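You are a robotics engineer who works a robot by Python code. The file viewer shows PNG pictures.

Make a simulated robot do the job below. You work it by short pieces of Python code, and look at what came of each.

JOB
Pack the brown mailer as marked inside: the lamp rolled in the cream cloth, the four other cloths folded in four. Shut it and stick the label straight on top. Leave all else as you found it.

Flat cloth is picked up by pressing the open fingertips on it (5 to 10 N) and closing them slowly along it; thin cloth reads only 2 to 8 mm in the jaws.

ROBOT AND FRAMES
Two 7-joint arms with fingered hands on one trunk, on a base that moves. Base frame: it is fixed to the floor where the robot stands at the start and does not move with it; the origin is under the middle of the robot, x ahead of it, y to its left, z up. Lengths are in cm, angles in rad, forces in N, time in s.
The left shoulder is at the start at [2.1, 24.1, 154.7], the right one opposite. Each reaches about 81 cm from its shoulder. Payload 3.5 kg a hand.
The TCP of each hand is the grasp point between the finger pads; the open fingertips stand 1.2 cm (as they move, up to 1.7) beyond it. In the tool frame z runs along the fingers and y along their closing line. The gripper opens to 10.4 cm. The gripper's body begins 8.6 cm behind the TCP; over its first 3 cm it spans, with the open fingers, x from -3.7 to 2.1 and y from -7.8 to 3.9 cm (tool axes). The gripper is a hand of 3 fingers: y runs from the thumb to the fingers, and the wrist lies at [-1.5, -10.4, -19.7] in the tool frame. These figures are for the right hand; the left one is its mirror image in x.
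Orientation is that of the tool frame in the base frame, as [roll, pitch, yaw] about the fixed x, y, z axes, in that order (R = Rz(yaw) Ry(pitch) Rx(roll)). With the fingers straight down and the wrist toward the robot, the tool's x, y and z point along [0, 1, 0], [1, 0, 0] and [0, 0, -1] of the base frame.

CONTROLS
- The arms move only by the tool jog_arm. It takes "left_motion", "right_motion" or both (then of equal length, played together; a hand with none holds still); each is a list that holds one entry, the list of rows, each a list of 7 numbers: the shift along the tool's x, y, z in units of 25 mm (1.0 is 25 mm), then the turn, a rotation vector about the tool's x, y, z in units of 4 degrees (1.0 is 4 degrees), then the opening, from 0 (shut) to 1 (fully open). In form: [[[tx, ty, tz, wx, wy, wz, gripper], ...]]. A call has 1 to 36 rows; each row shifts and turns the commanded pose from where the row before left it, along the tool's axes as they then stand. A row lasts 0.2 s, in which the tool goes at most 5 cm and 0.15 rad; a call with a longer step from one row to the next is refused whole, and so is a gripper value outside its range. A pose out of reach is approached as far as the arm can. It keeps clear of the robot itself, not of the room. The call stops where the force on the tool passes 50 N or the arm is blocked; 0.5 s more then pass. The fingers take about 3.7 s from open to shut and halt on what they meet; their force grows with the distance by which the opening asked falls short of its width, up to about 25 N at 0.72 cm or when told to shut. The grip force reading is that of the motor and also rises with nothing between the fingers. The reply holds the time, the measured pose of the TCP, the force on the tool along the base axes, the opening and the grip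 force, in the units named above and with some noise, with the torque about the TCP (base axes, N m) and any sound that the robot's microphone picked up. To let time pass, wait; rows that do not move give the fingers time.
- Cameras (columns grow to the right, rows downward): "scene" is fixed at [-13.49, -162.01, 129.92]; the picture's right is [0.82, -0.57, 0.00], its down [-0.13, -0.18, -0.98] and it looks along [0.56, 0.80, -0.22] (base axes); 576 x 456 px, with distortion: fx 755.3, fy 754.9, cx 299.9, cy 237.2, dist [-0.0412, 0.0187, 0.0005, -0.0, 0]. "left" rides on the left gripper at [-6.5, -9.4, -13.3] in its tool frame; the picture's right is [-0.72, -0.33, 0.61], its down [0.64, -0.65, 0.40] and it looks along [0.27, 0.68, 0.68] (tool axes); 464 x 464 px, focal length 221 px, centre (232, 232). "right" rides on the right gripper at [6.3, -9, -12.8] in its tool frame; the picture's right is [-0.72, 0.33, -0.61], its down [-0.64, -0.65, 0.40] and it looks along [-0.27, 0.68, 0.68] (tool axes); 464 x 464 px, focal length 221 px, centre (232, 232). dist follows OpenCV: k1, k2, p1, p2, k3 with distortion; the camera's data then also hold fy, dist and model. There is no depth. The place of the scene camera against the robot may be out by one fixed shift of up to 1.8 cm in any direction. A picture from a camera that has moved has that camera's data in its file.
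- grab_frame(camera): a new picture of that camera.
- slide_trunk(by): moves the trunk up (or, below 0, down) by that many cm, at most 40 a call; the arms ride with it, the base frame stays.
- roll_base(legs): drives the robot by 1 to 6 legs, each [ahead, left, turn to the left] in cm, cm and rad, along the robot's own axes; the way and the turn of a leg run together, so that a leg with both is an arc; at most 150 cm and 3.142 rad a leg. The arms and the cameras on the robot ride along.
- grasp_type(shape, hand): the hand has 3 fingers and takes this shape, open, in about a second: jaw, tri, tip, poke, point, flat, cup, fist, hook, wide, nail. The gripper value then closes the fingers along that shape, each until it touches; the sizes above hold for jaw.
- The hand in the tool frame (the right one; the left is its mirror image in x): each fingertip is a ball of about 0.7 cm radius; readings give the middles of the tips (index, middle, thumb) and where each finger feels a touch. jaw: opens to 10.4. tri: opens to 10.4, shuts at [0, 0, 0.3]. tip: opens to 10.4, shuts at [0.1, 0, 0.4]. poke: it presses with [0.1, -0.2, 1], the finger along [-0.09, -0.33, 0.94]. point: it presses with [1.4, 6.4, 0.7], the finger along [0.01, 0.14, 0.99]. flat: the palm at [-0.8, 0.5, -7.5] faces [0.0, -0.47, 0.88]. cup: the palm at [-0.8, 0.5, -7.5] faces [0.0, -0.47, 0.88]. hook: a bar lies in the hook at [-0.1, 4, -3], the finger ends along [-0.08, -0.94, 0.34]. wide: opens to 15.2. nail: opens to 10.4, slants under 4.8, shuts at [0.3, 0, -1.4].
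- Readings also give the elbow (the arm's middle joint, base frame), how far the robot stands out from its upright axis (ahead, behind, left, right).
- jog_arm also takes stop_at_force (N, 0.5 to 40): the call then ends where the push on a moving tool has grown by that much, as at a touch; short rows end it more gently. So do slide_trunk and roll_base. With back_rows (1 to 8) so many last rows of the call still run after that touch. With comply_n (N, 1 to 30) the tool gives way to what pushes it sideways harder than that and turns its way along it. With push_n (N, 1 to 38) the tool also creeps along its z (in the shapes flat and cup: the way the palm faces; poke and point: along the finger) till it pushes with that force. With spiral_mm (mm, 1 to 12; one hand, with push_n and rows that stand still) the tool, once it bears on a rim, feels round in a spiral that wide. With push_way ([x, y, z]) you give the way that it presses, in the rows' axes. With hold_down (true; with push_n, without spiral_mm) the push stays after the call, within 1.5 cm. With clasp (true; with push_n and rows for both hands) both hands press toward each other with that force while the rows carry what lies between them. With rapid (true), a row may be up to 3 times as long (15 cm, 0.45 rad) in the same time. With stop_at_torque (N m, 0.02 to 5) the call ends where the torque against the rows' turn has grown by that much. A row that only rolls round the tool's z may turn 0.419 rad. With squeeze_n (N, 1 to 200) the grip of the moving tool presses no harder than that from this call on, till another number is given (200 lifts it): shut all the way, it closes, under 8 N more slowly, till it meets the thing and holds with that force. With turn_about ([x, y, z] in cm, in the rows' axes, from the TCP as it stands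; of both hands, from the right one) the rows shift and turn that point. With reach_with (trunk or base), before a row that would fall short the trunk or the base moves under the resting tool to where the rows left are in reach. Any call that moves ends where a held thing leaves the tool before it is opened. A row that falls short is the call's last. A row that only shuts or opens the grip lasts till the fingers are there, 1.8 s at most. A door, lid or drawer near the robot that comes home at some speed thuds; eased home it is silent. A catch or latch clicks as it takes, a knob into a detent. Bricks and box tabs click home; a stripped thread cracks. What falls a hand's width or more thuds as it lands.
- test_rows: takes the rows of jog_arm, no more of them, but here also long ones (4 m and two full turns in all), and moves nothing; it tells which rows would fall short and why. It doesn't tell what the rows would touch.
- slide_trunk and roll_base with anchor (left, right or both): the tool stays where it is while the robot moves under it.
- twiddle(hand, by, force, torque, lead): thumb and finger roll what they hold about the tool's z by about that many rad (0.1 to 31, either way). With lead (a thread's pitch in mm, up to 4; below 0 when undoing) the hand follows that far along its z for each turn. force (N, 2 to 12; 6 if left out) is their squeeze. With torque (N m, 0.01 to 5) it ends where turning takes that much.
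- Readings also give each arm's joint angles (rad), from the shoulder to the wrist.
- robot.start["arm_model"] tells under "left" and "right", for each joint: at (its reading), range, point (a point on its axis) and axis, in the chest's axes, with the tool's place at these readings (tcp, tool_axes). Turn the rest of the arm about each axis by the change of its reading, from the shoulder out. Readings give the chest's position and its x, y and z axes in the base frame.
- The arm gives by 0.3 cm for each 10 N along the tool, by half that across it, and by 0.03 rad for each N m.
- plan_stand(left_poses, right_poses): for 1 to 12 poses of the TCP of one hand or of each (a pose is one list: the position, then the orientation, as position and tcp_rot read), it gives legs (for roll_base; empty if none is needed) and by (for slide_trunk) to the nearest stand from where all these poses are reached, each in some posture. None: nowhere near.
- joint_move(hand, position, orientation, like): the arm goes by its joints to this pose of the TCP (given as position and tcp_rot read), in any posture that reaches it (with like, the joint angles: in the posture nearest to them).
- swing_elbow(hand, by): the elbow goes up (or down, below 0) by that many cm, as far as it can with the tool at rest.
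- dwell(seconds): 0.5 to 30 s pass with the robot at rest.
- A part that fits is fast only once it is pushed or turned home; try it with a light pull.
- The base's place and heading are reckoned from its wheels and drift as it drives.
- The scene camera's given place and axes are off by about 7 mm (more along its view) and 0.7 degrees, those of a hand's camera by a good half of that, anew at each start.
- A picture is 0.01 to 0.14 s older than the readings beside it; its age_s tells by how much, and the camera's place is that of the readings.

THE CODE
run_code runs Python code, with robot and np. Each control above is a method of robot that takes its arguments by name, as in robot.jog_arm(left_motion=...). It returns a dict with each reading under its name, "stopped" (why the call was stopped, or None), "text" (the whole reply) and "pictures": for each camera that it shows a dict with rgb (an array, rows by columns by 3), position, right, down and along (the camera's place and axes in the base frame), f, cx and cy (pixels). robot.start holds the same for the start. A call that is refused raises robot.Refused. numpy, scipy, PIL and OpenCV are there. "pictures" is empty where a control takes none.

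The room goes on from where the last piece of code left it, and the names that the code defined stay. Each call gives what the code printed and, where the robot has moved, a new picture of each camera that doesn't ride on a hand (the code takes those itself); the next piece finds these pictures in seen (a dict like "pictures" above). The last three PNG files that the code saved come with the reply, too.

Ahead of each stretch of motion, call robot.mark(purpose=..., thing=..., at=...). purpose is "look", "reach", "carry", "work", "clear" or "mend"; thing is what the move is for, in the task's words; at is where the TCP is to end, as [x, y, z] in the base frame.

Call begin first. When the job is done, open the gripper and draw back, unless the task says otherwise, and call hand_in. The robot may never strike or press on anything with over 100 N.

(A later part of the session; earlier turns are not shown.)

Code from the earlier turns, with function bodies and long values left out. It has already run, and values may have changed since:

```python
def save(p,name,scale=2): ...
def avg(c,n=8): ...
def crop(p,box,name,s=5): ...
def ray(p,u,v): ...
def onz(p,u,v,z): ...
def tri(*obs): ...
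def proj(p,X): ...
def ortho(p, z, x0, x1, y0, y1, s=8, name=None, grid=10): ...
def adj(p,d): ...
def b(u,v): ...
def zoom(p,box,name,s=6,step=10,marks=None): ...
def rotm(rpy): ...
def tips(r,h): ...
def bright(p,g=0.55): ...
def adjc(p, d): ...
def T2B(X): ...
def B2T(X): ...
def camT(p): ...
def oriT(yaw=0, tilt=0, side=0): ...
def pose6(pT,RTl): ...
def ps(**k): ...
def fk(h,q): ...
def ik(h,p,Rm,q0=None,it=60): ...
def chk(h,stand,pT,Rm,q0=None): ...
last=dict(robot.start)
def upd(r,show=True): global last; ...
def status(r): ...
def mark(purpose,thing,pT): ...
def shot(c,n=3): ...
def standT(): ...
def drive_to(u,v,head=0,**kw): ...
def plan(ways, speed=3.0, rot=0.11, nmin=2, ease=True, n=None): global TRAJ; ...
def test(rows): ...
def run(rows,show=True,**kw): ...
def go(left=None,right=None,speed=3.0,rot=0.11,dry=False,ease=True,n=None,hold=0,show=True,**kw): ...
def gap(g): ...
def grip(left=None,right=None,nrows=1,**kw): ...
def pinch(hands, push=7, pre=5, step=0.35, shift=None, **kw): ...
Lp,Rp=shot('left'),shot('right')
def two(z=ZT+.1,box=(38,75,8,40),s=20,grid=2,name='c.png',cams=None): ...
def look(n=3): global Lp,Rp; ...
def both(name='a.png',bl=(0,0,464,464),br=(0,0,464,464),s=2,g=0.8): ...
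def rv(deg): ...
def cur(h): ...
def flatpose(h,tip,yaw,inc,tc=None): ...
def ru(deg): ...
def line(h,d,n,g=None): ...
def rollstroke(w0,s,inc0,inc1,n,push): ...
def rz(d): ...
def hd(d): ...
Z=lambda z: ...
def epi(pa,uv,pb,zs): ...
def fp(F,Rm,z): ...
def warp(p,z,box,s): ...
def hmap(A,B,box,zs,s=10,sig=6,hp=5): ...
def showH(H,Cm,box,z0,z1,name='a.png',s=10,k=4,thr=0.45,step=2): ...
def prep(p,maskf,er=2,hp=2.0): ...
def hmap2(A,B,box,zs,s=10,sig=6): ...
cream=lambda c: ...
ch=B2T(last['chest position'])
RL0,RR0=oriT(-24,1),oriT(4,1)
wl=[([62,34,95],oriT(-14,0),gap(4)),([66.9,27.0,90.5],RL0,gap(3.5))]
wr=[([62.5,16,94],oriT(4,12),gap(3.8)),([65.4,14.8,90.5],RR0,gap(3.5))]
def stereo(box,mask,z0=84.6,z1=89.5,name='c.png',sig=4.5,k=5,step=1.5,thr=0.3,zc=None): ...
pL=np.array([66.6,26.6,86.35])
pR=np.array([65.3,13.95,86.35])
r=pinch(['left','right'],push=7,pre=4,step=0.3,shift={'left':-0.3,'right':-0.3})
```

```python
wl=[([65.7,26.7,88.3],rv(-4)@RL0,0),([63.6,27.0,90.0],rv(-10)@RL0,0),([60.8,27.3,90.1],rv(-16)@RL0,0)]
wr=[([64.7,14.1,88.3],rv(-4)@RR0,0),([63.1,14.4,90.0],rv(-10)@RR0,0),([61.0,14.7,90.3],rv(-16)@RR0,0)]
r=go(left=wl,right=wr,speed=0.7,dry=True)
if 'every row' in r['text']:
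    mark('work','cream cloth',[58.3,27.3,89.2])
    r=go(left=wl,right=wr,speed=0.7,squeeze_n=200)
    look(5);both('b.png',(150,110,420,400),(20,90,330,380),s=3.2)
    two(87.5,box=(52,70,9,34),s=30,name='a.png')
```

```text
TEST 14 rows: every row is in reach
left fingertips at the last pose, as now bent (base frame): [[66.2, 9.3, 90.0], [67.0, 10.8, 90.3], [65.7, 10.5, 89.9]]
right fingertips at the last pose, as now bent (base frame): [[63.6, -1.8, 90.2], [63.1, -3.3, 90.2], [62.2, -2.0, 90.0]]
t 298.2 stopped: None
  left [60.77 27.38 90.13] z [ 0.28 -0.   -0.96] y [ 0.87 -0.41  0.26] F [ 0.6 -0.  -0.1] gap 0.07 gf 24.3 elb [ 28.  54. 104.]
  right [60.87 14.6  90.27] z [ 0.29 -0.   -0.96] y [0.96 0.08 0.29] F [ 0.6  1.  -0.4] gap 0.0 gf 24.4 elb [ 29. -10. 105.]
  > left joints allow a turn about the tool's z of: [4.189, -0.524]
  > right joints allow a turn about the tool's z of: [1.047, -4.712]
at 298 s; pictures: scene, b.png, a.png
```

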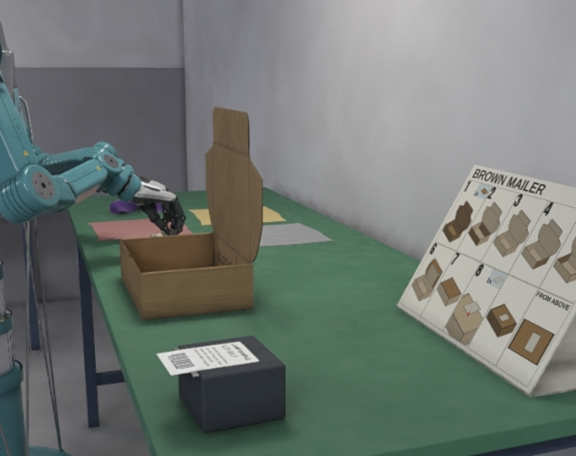

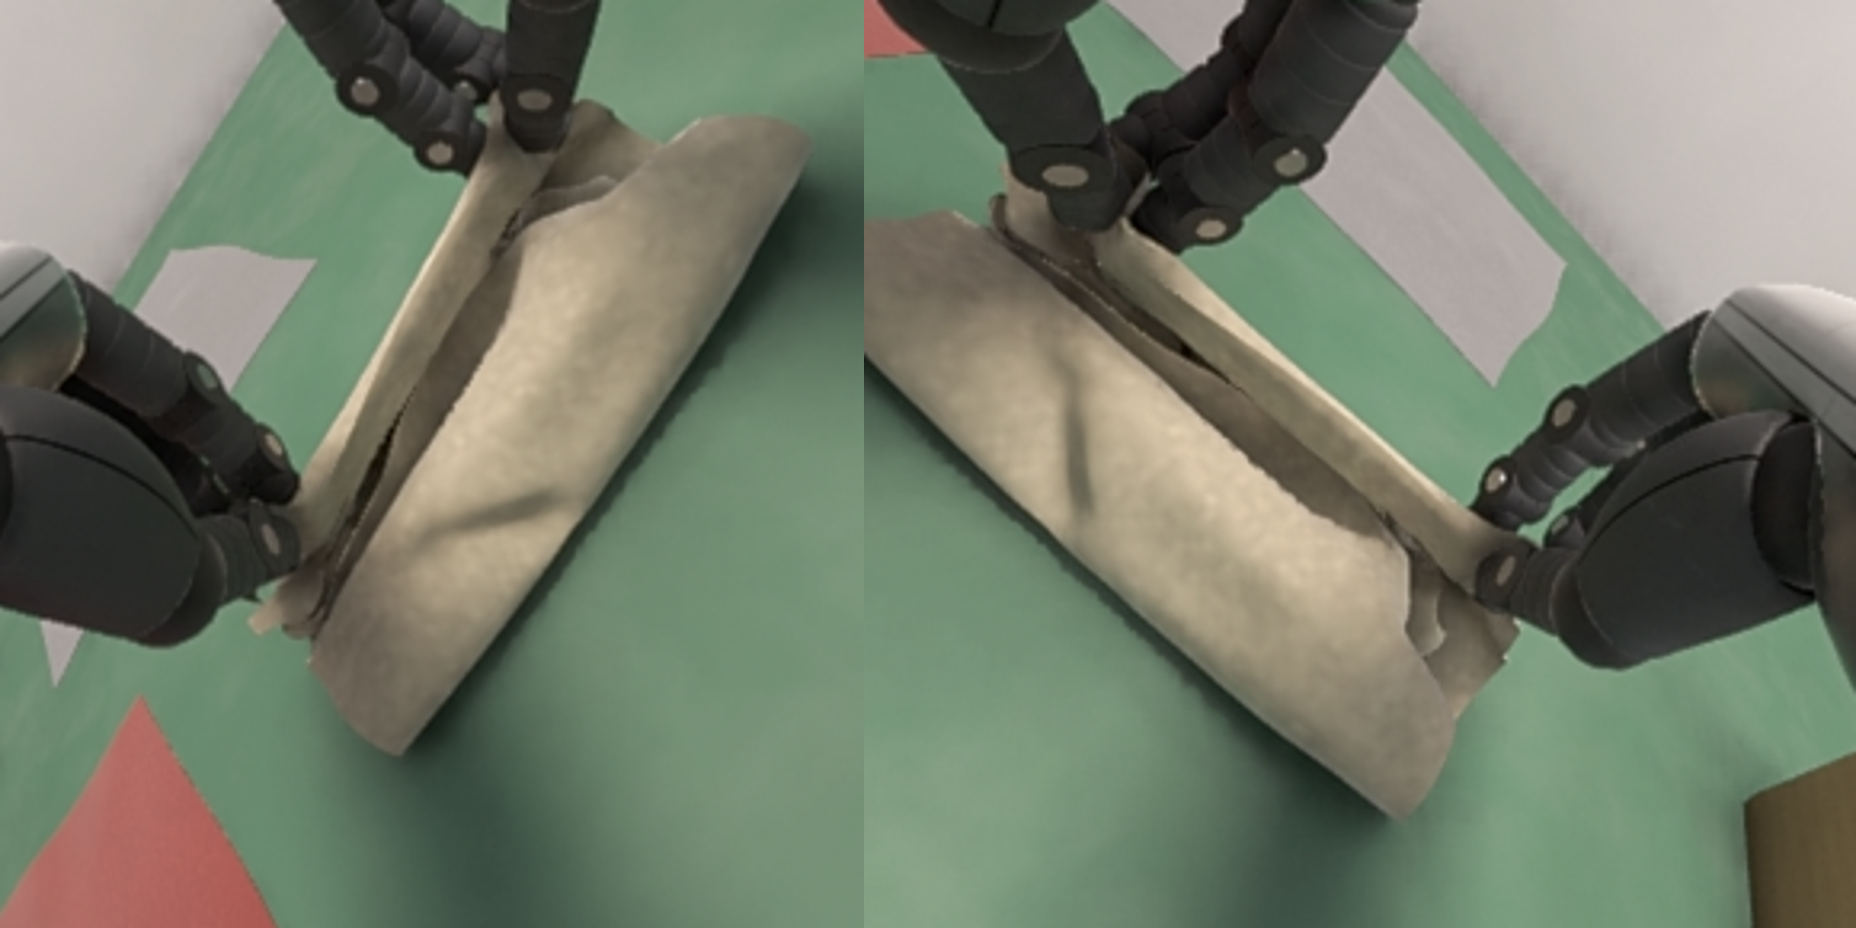

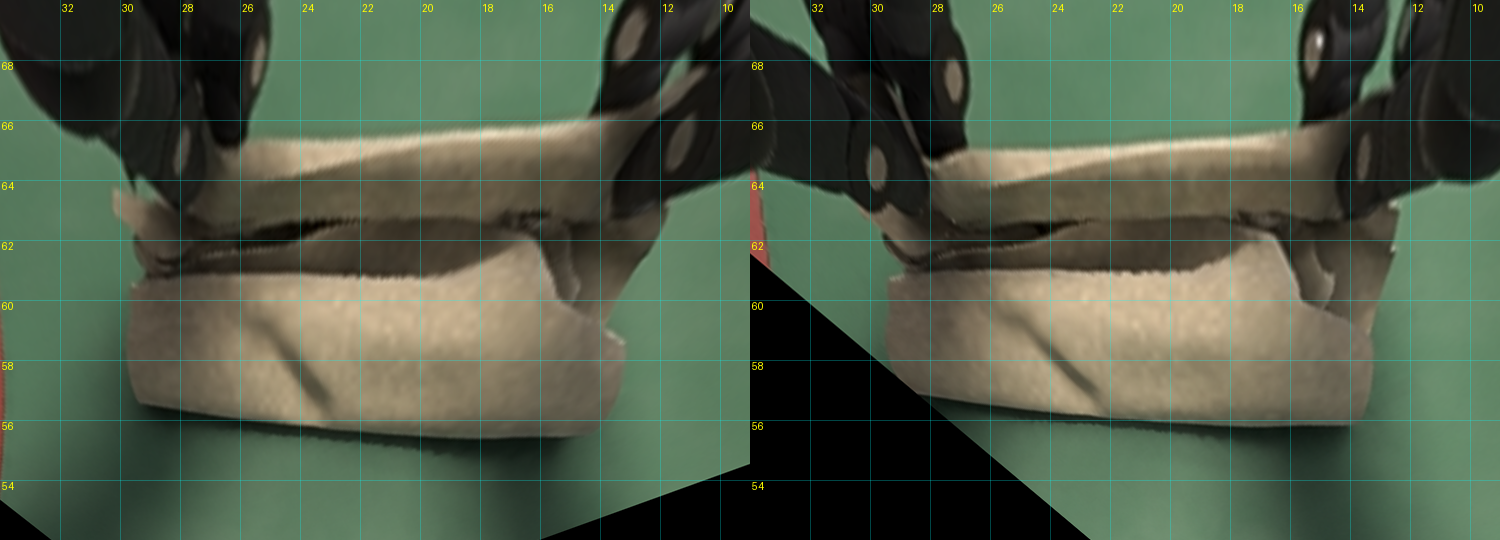

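```python
look(8)
creamd=lambda c:(c[...,0]>c[...,1]*1.0)&(c[...,1]>c[...,0]*0.72)&(c[...,2]<c[...,0]*0.95)&(c.mean(2)>55)
H,Cm=stereo((53,66,10,32),creamd,z1=91.5,k=6,sig=4)
S=shot('scene',8);zoom(bright(S,0.8),(130,200,200,250),'s.png',s=14,step=10)
```

```text
du -0.15 0.33
at 298 s; pictures: c.png, s.png
```

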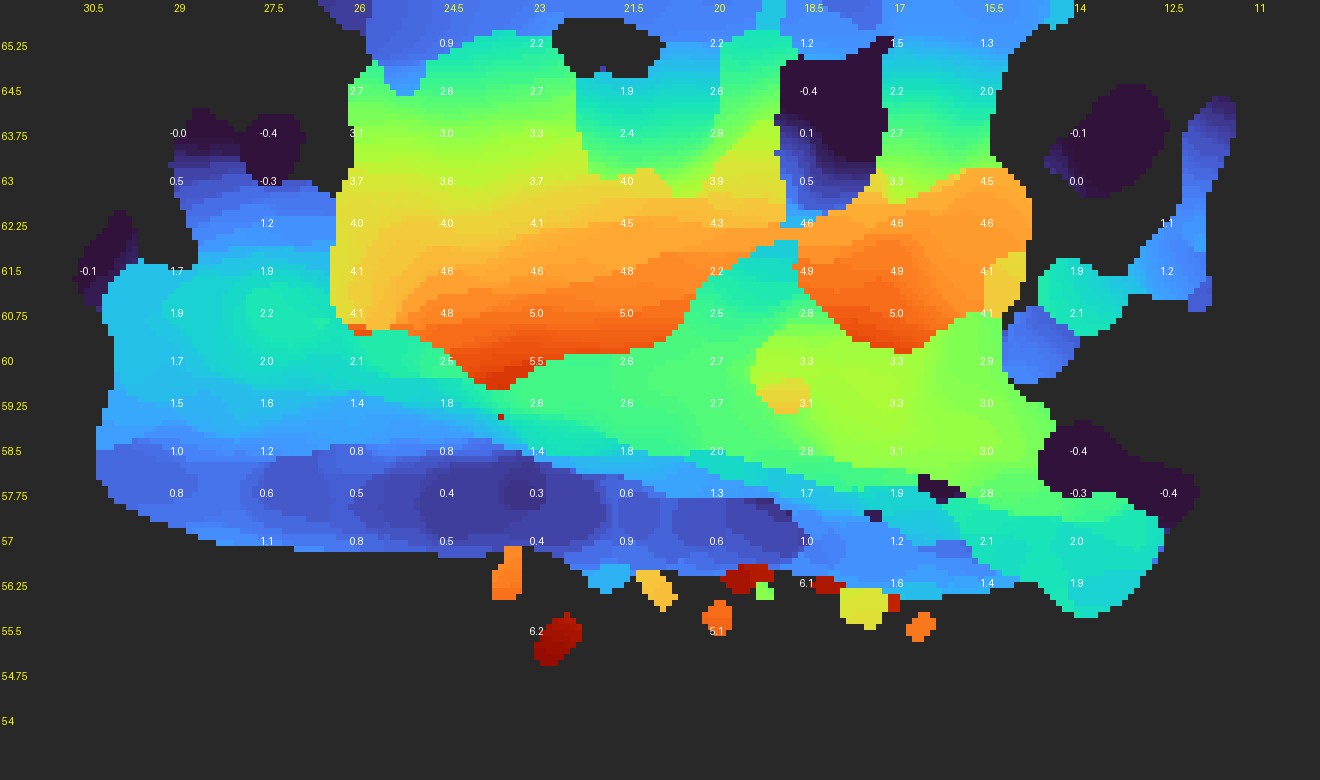

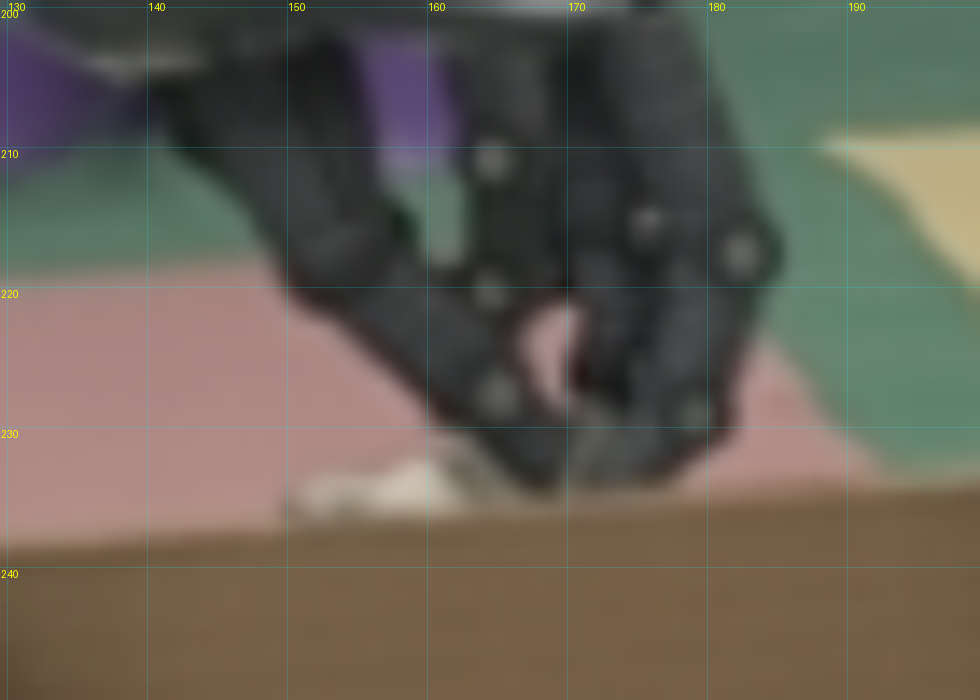

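```python
wl=[([59.7,27.4,89.6],rv(-19)@RL0,0),([58.8,27.4,88.9],rv(-22)@RL0,0)]
wr=[([59.7,14.7,90.1],rv(-19)@RR0,0),([58.7,14.7,89.6],rv(-22)@RR0,0)]
r=go(left=wl,right=wr,speed=0.5,dry=True)
if 'every row' in r['text']:
    r=go(left=wl,right=wr,speed=0.5,stop_at_force=4)
    look(5);both('b.png',(150,110,420,400),(20,90,330,380),s=3.2)
    two(87.5,box=(52,70,9,34),s=30,name='a.png')
```

```text
TEST 7 rows: every row is in reach
left fingertips at the last pose, as now bent (base frame): [[64.3, 9.8, 88.7], [65.0, 11.4, 89.0], [64.1, 10.9, 88.9]]
right fingertips at the last pose, as now bent (base frame): [[61.4, -0.4, 89.5], [60.7, -2.5, 89.5], [60.5, -1.2, 89.4]]
t 300.4 stopped: None
  left [58.84 27.42 88.95] z [ 0.39 -0.01 -0.92] y [ 0.84 -0.41  0.36] F [0.4 0.1 0.8] gap 0.07 gf 24.8 elb [ 25.  54. 103.]
  right [58.71 14.69 89.53] z [ 0.39 -0.   -0.92] y [0.92 0.07 0.39] F [ 0.1  0.8 -0.6] gap 0.0 gf 24.8 elb [ 26. -11. 105.]
  > left joints allow a turn about the tool's z of: [4.363, -0.524]
  > right joints allow a turn about the tool's z of: [1.047, -1.745]
at 300 s; pictures: scene, b.png, a.png
```

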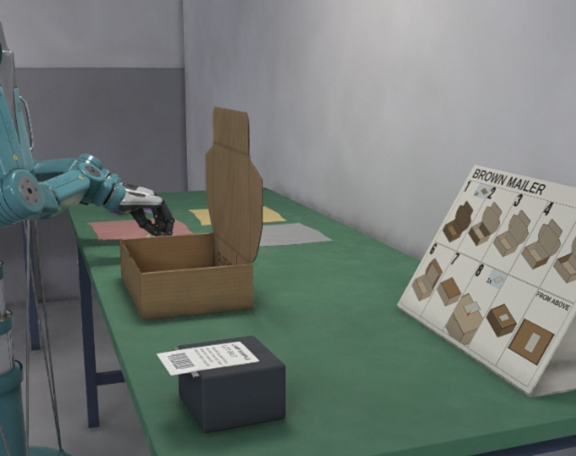

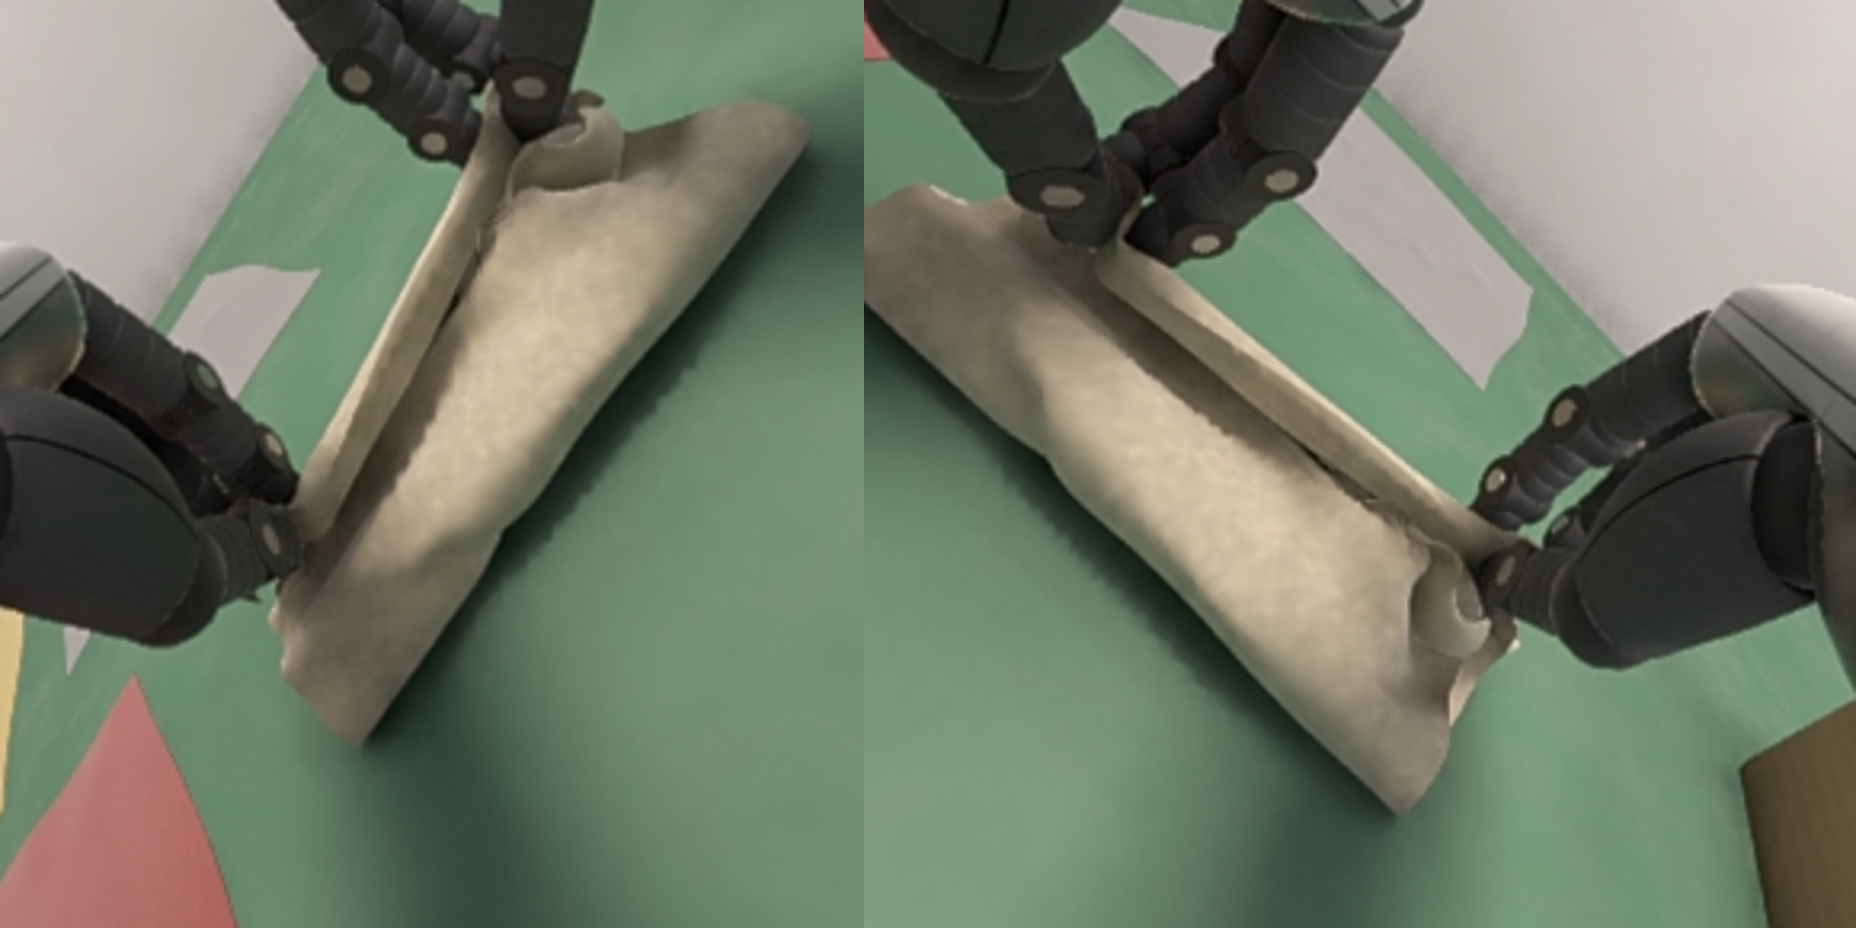

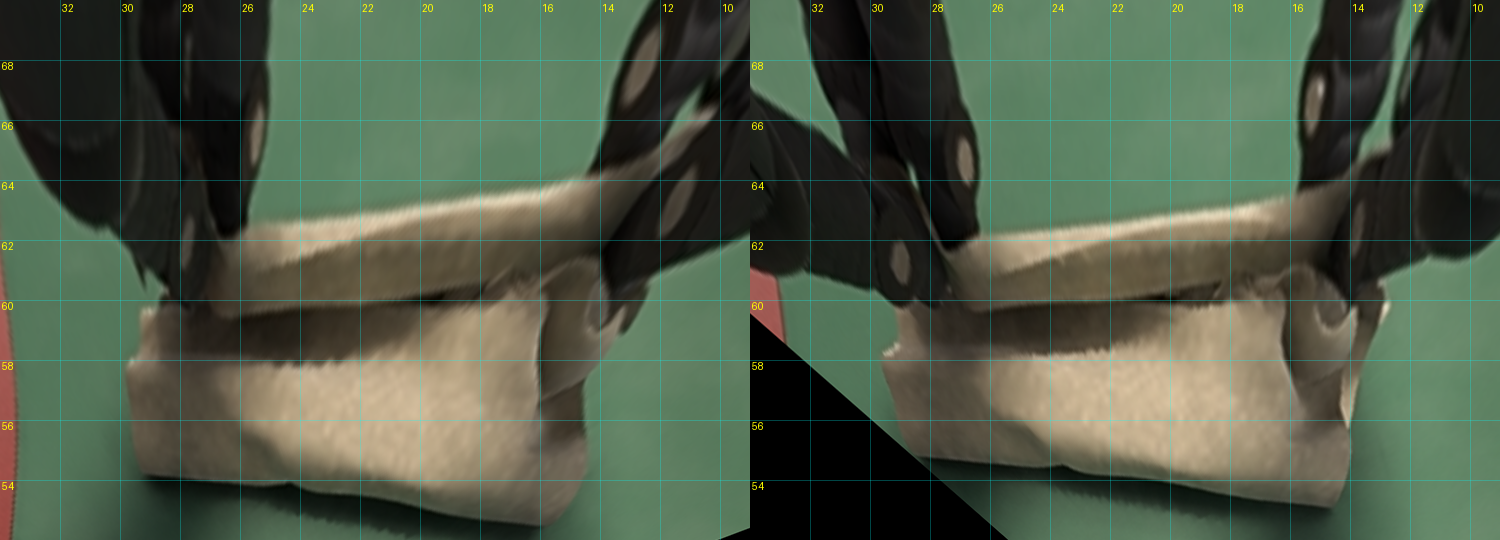

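```python
look(8)
H,Cm=stereo((50,64,10,32),creamd,z1=91,k=6,sig=3.5)
zoom(bright(Lp,0.6),(270,130,410,250),'l.png',s=8,step=0)
zoom(bright(Rp,0.6),(140,200,250,350),'r.png',s=7,step=0)
```

```text
du -0.17 0.3
at 300 s; pictures: c.png, l.png, r.png
```

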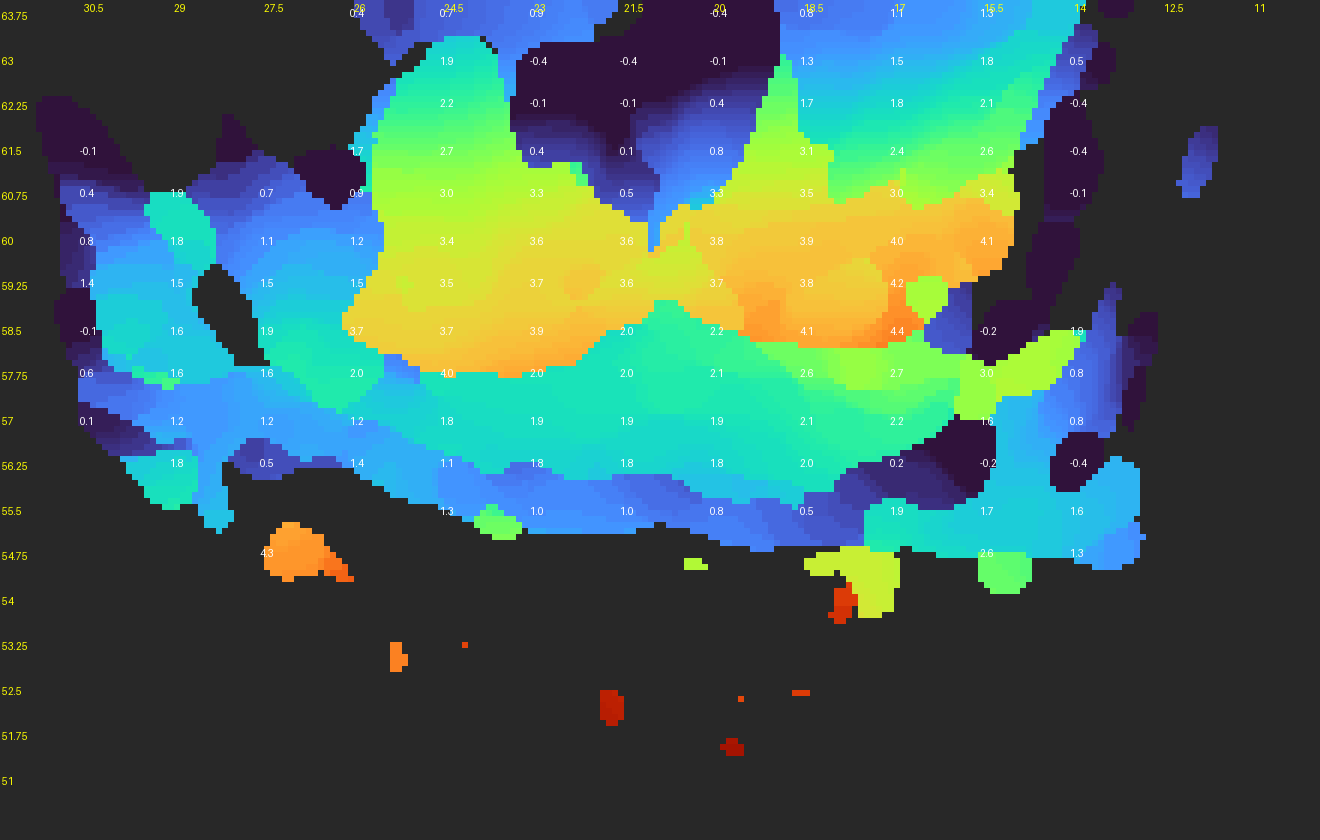

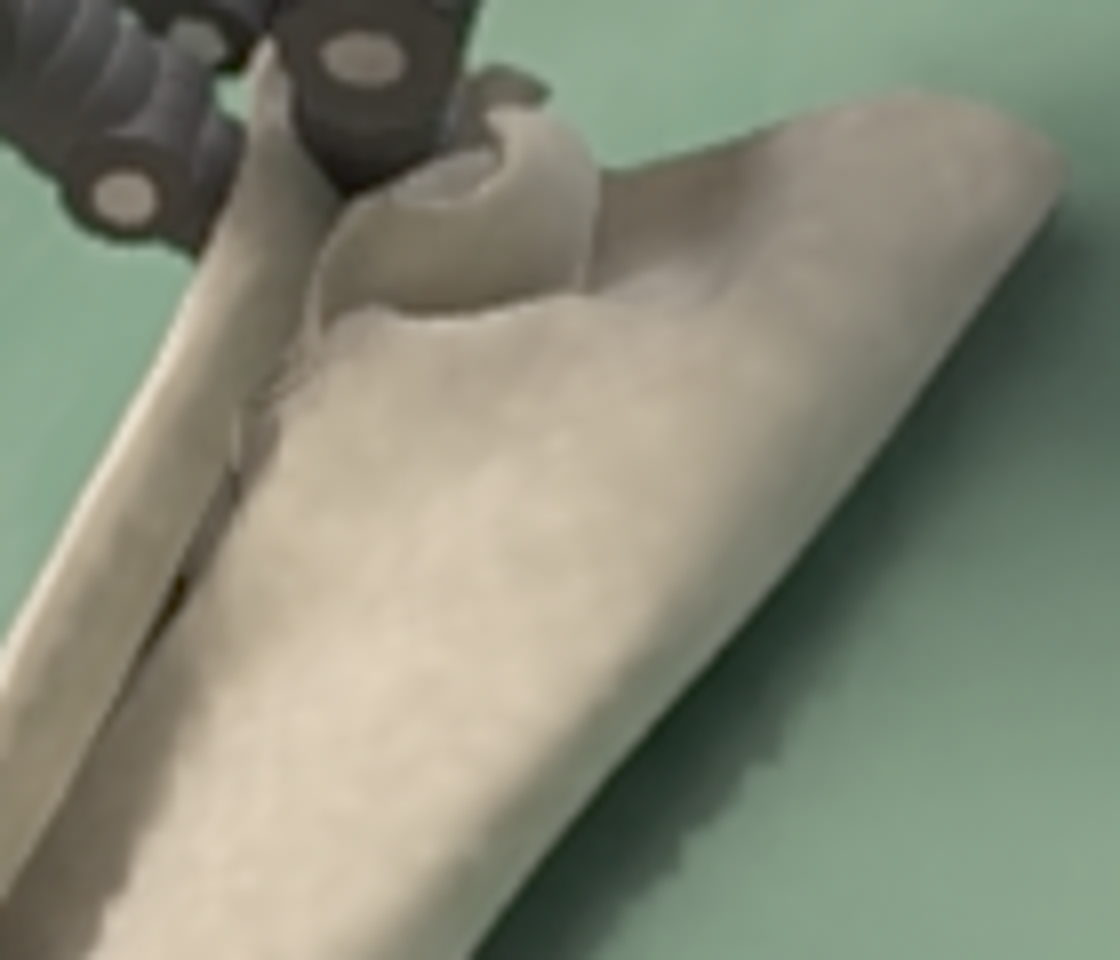

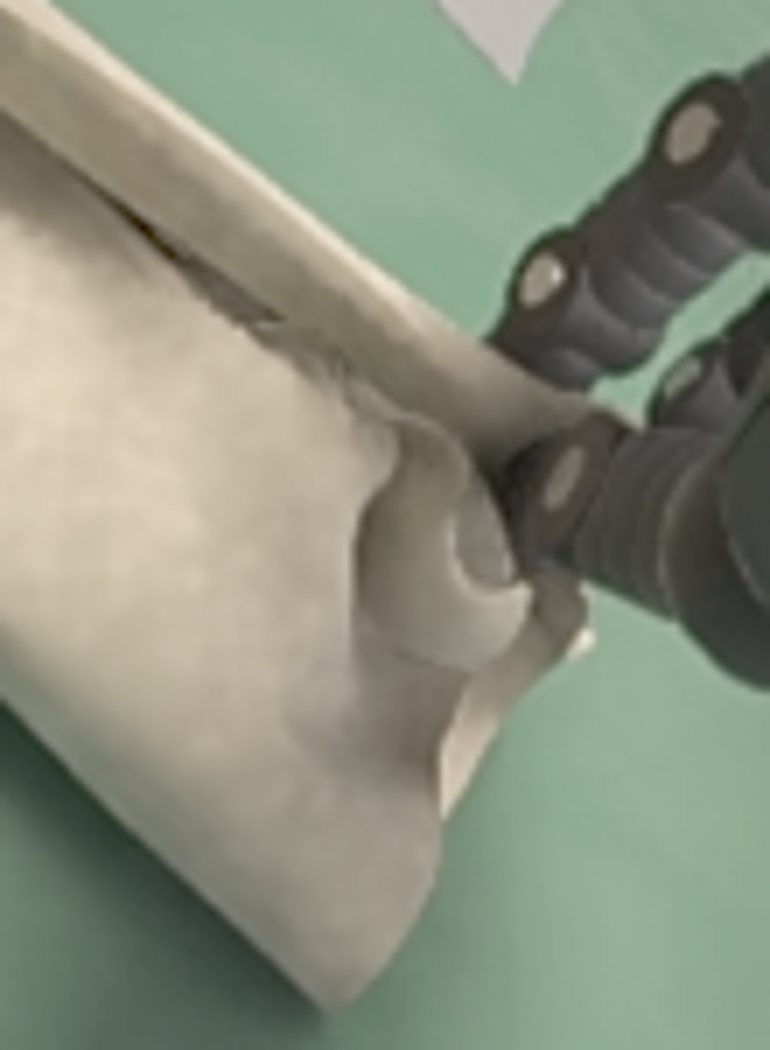

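```python
pl,Rl=cur('left');pr,Rr=cur('right');g=1.7
Rl2,Rr2=rv(-8)@RL0,rv(-8)@RR0
def relw(p,R,R2):
    y=R2[:,1]
    p1=p+R[:,1]*0.75-y*(0.75+g/2)+[0,0,0.1]
    return [(p1,R2,gap(g)),(p1+[-1.5,0,0.0],R2,gap(g)),(p1+[-2.4,0,0.8],R2,gap(g)),(p1+[-2,0,4.5],R2,gap(g))]
wl,wr=relw(pl,Rl,Rl2),relw(pr,Rr,Rr2);print(wl[0][0],wr[0][0])
r=go(left=wl,right=wr,speed=0.6,dry=True)
if 'every row' in r['text']:
    mark('clear','cream cloth',wl[-1][0])
    r=go(left=wl[:1],right=wr[:1],n=5,ease=False,hold=1,show=False)
    r=go(left=wl[1:],right=wr[1:],speed=0.8)
    look(8);both('b.png',(150,110,420,400),(20,90,330,380),s=3.2)
    two(87,box=(50,68,9,34),s=30,name='a.png')
    H,Cm=stereo((50,65,10,32),creamd,z1=90,k=6,sig=4)
```

```text
[58.03  27.763 89.09 ] [57.819 14.633 89.67 ]
TEST 16 rows: every row is in reach
left fingertips at the last pose, as now bent (base frame): [[61.6, 10.9, 93.3], [62.4, 12.5, 93.5], [61.5, 12.0, 93.6]]
right fingertips at the last pose, as now bent (base frame): [[58.6, 0.3, 94.0], [57.9, -1.8, 94.0], [57.7, -0.5, 94.1]]
t 304.3 stopped: None
  left [56.02 27.74 93.66] z [ 0.16 -0.01 -0.99] y [ 0.9  -0.4   0.15] F [ 0.7  0.8 -0.2] gap 1.56 gf 0.0 elb [ 28.  55. 104.]
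  right [55.82 14.59 94.26] z [ 0.15 -0.   -0.99] y [0.99 0.07 0.15] F [ 0.5  0.  -1.1] gap 1.62 gf 0.0 elb [ 29. -11. 105.]
  > left joints allow a turn about the tool's z of: [4.189, -0.698]
  > right joints allow a turn about the tool's z of: [1.047, -4.712]
du -0.13 0.3
at 304 s; pictures: scene, b.png, a.png, c.png
```

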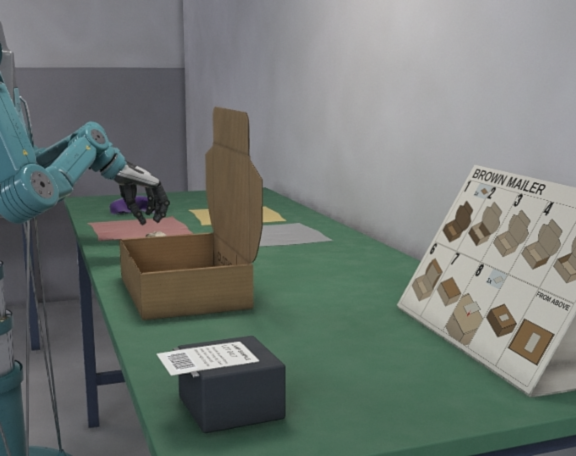

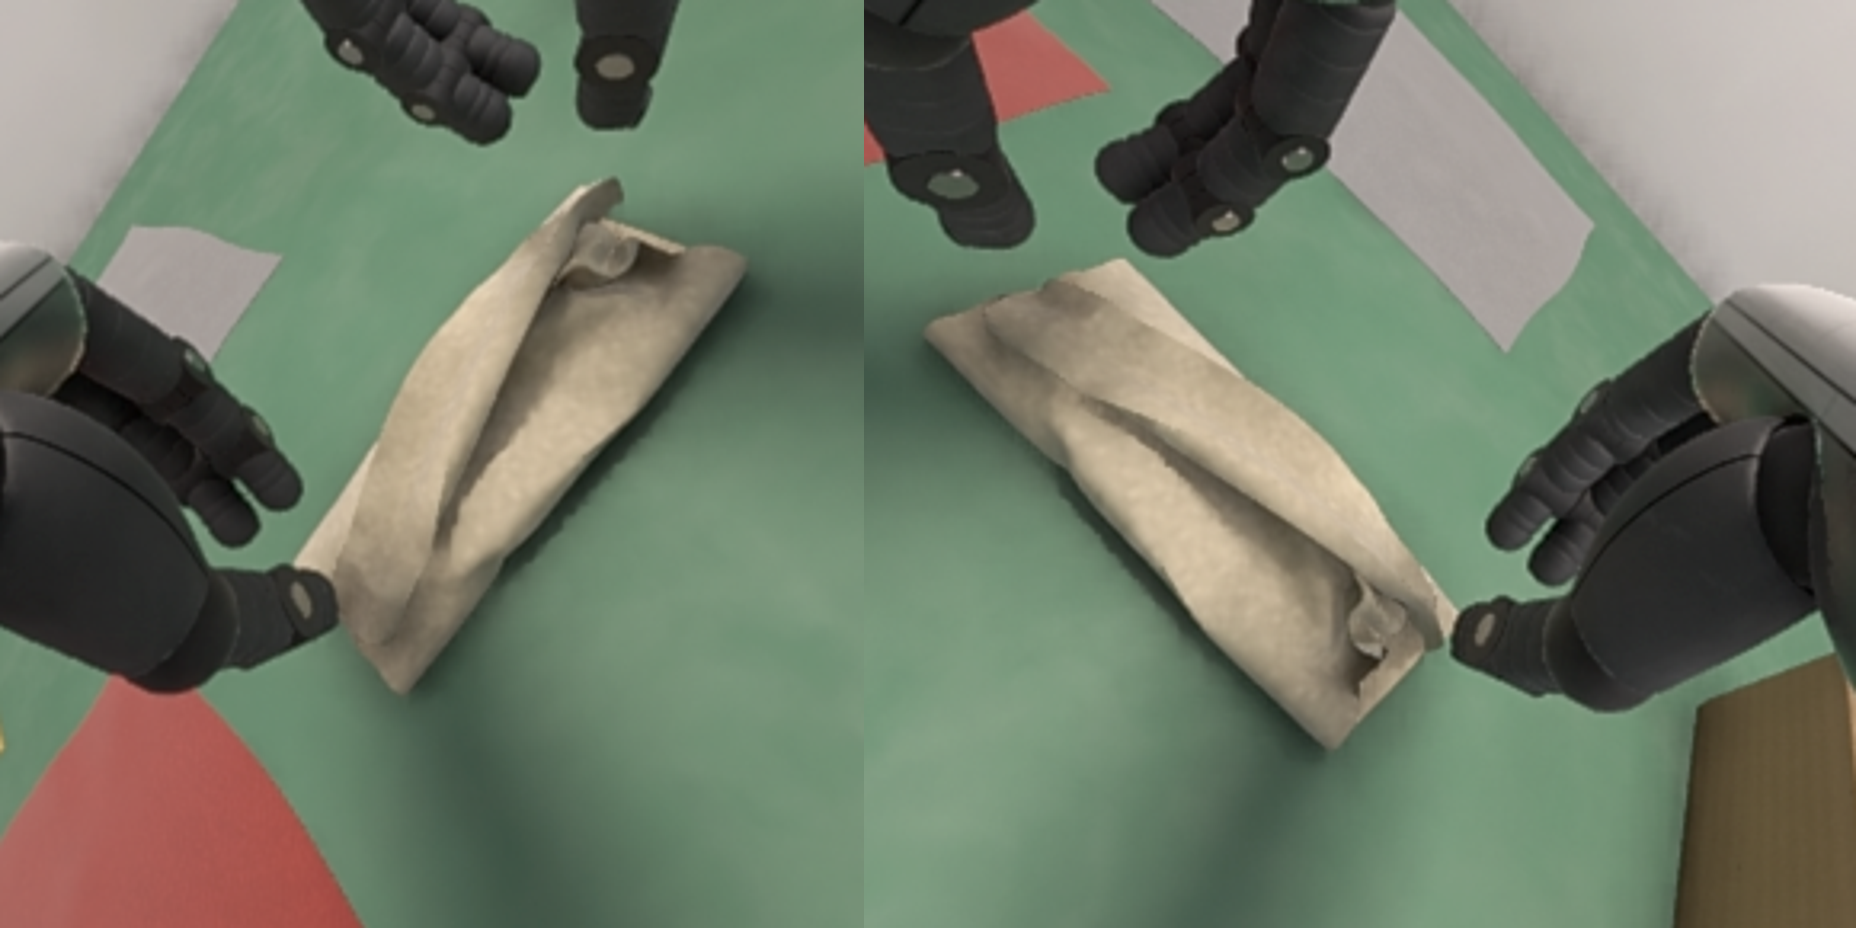

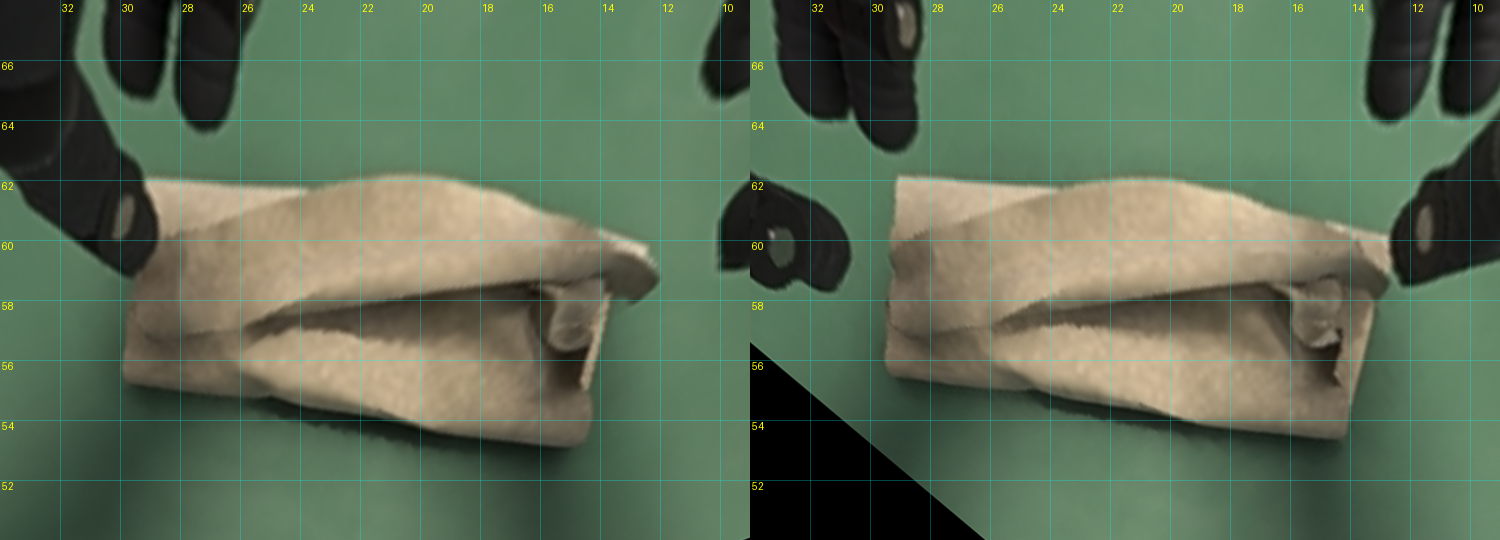

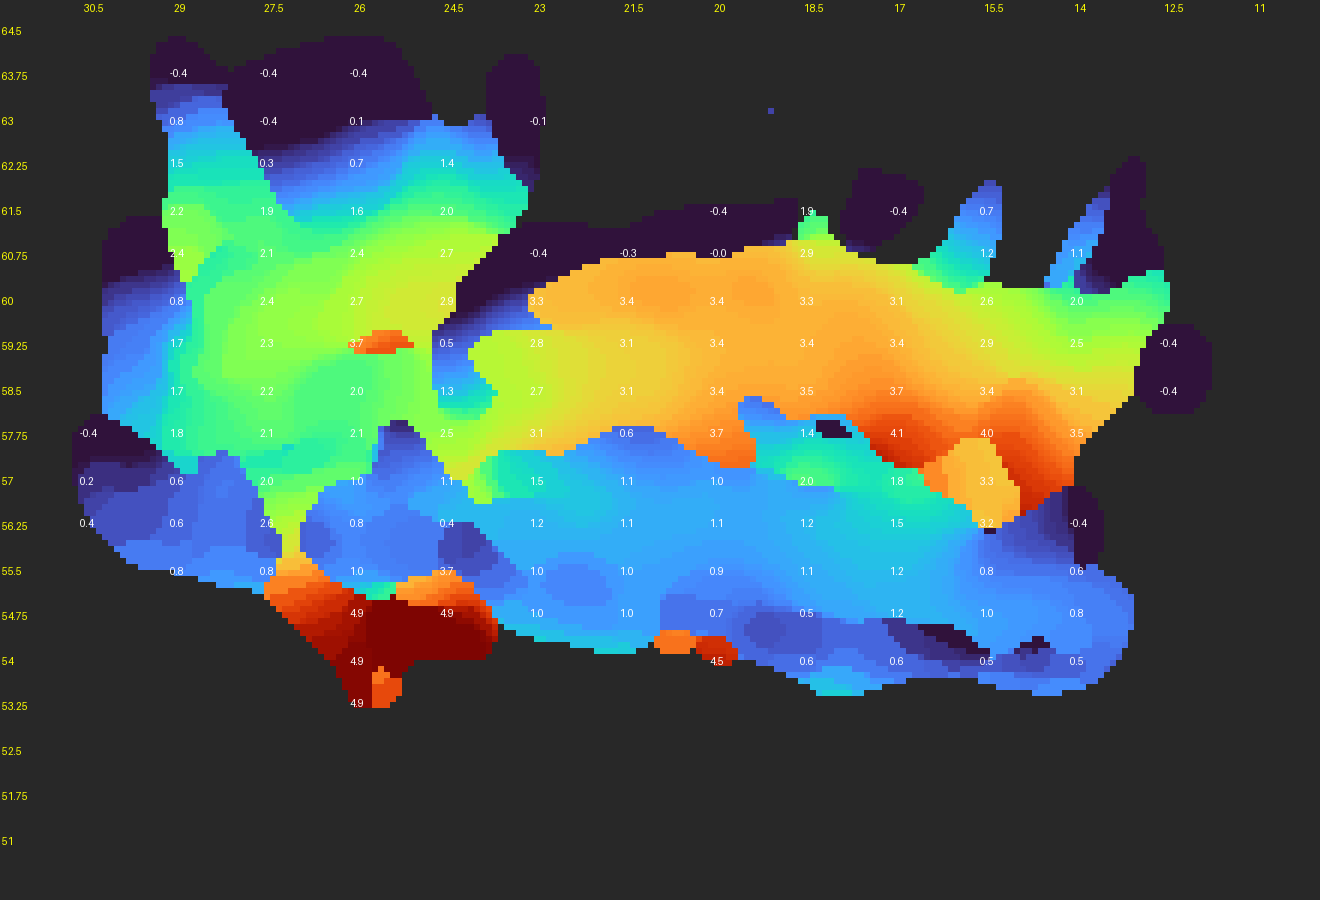

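```python
look(12)
zoom(bright(Lp,0.6),(230,155,395,335),'l.png',s=6,step=0)
zoom(bright(Rp,0.6),(30,160,220,335),'r.png',s=6,step=0)
H,Cm=stereo((51,64,11,31),creamd,z0=85.3,z1=89.8,k=7,sig=3,step=1,thr=0.4)
for nm,th in (('fw60',-60),):
    q=np.array(last['right_joint angles'])
    for u in (50,54,58): chk('right',ch,[u,21.5,87.7],oriT(0,th),q)
```

```text
du -0.13 0.36
right [50, 21.5, 87.7] err 0.0 0.00 margin 0.52 [ 1.01  0.12 -1.55  1.06  1.43 -1.49  0.94] elbow [ 46.  -1. 116.]
right [54, 21.5, 87.7] err 0.0 0.00 margin 0.39 [ 1.02 -0.01 -1.46  0.73  1.38 -1.53  0.74] elbow [ 46.   3. 117.]
right [58, 21.5, 87.7] err 1.1 0.01 margin 0.03 [ 1.08 -0.31 -1.17  0.07  1.13 -1.5   0.38] elbow [ 45.  12. 120.]
at 304 s; pictures: l.png, r.png, c.png
```

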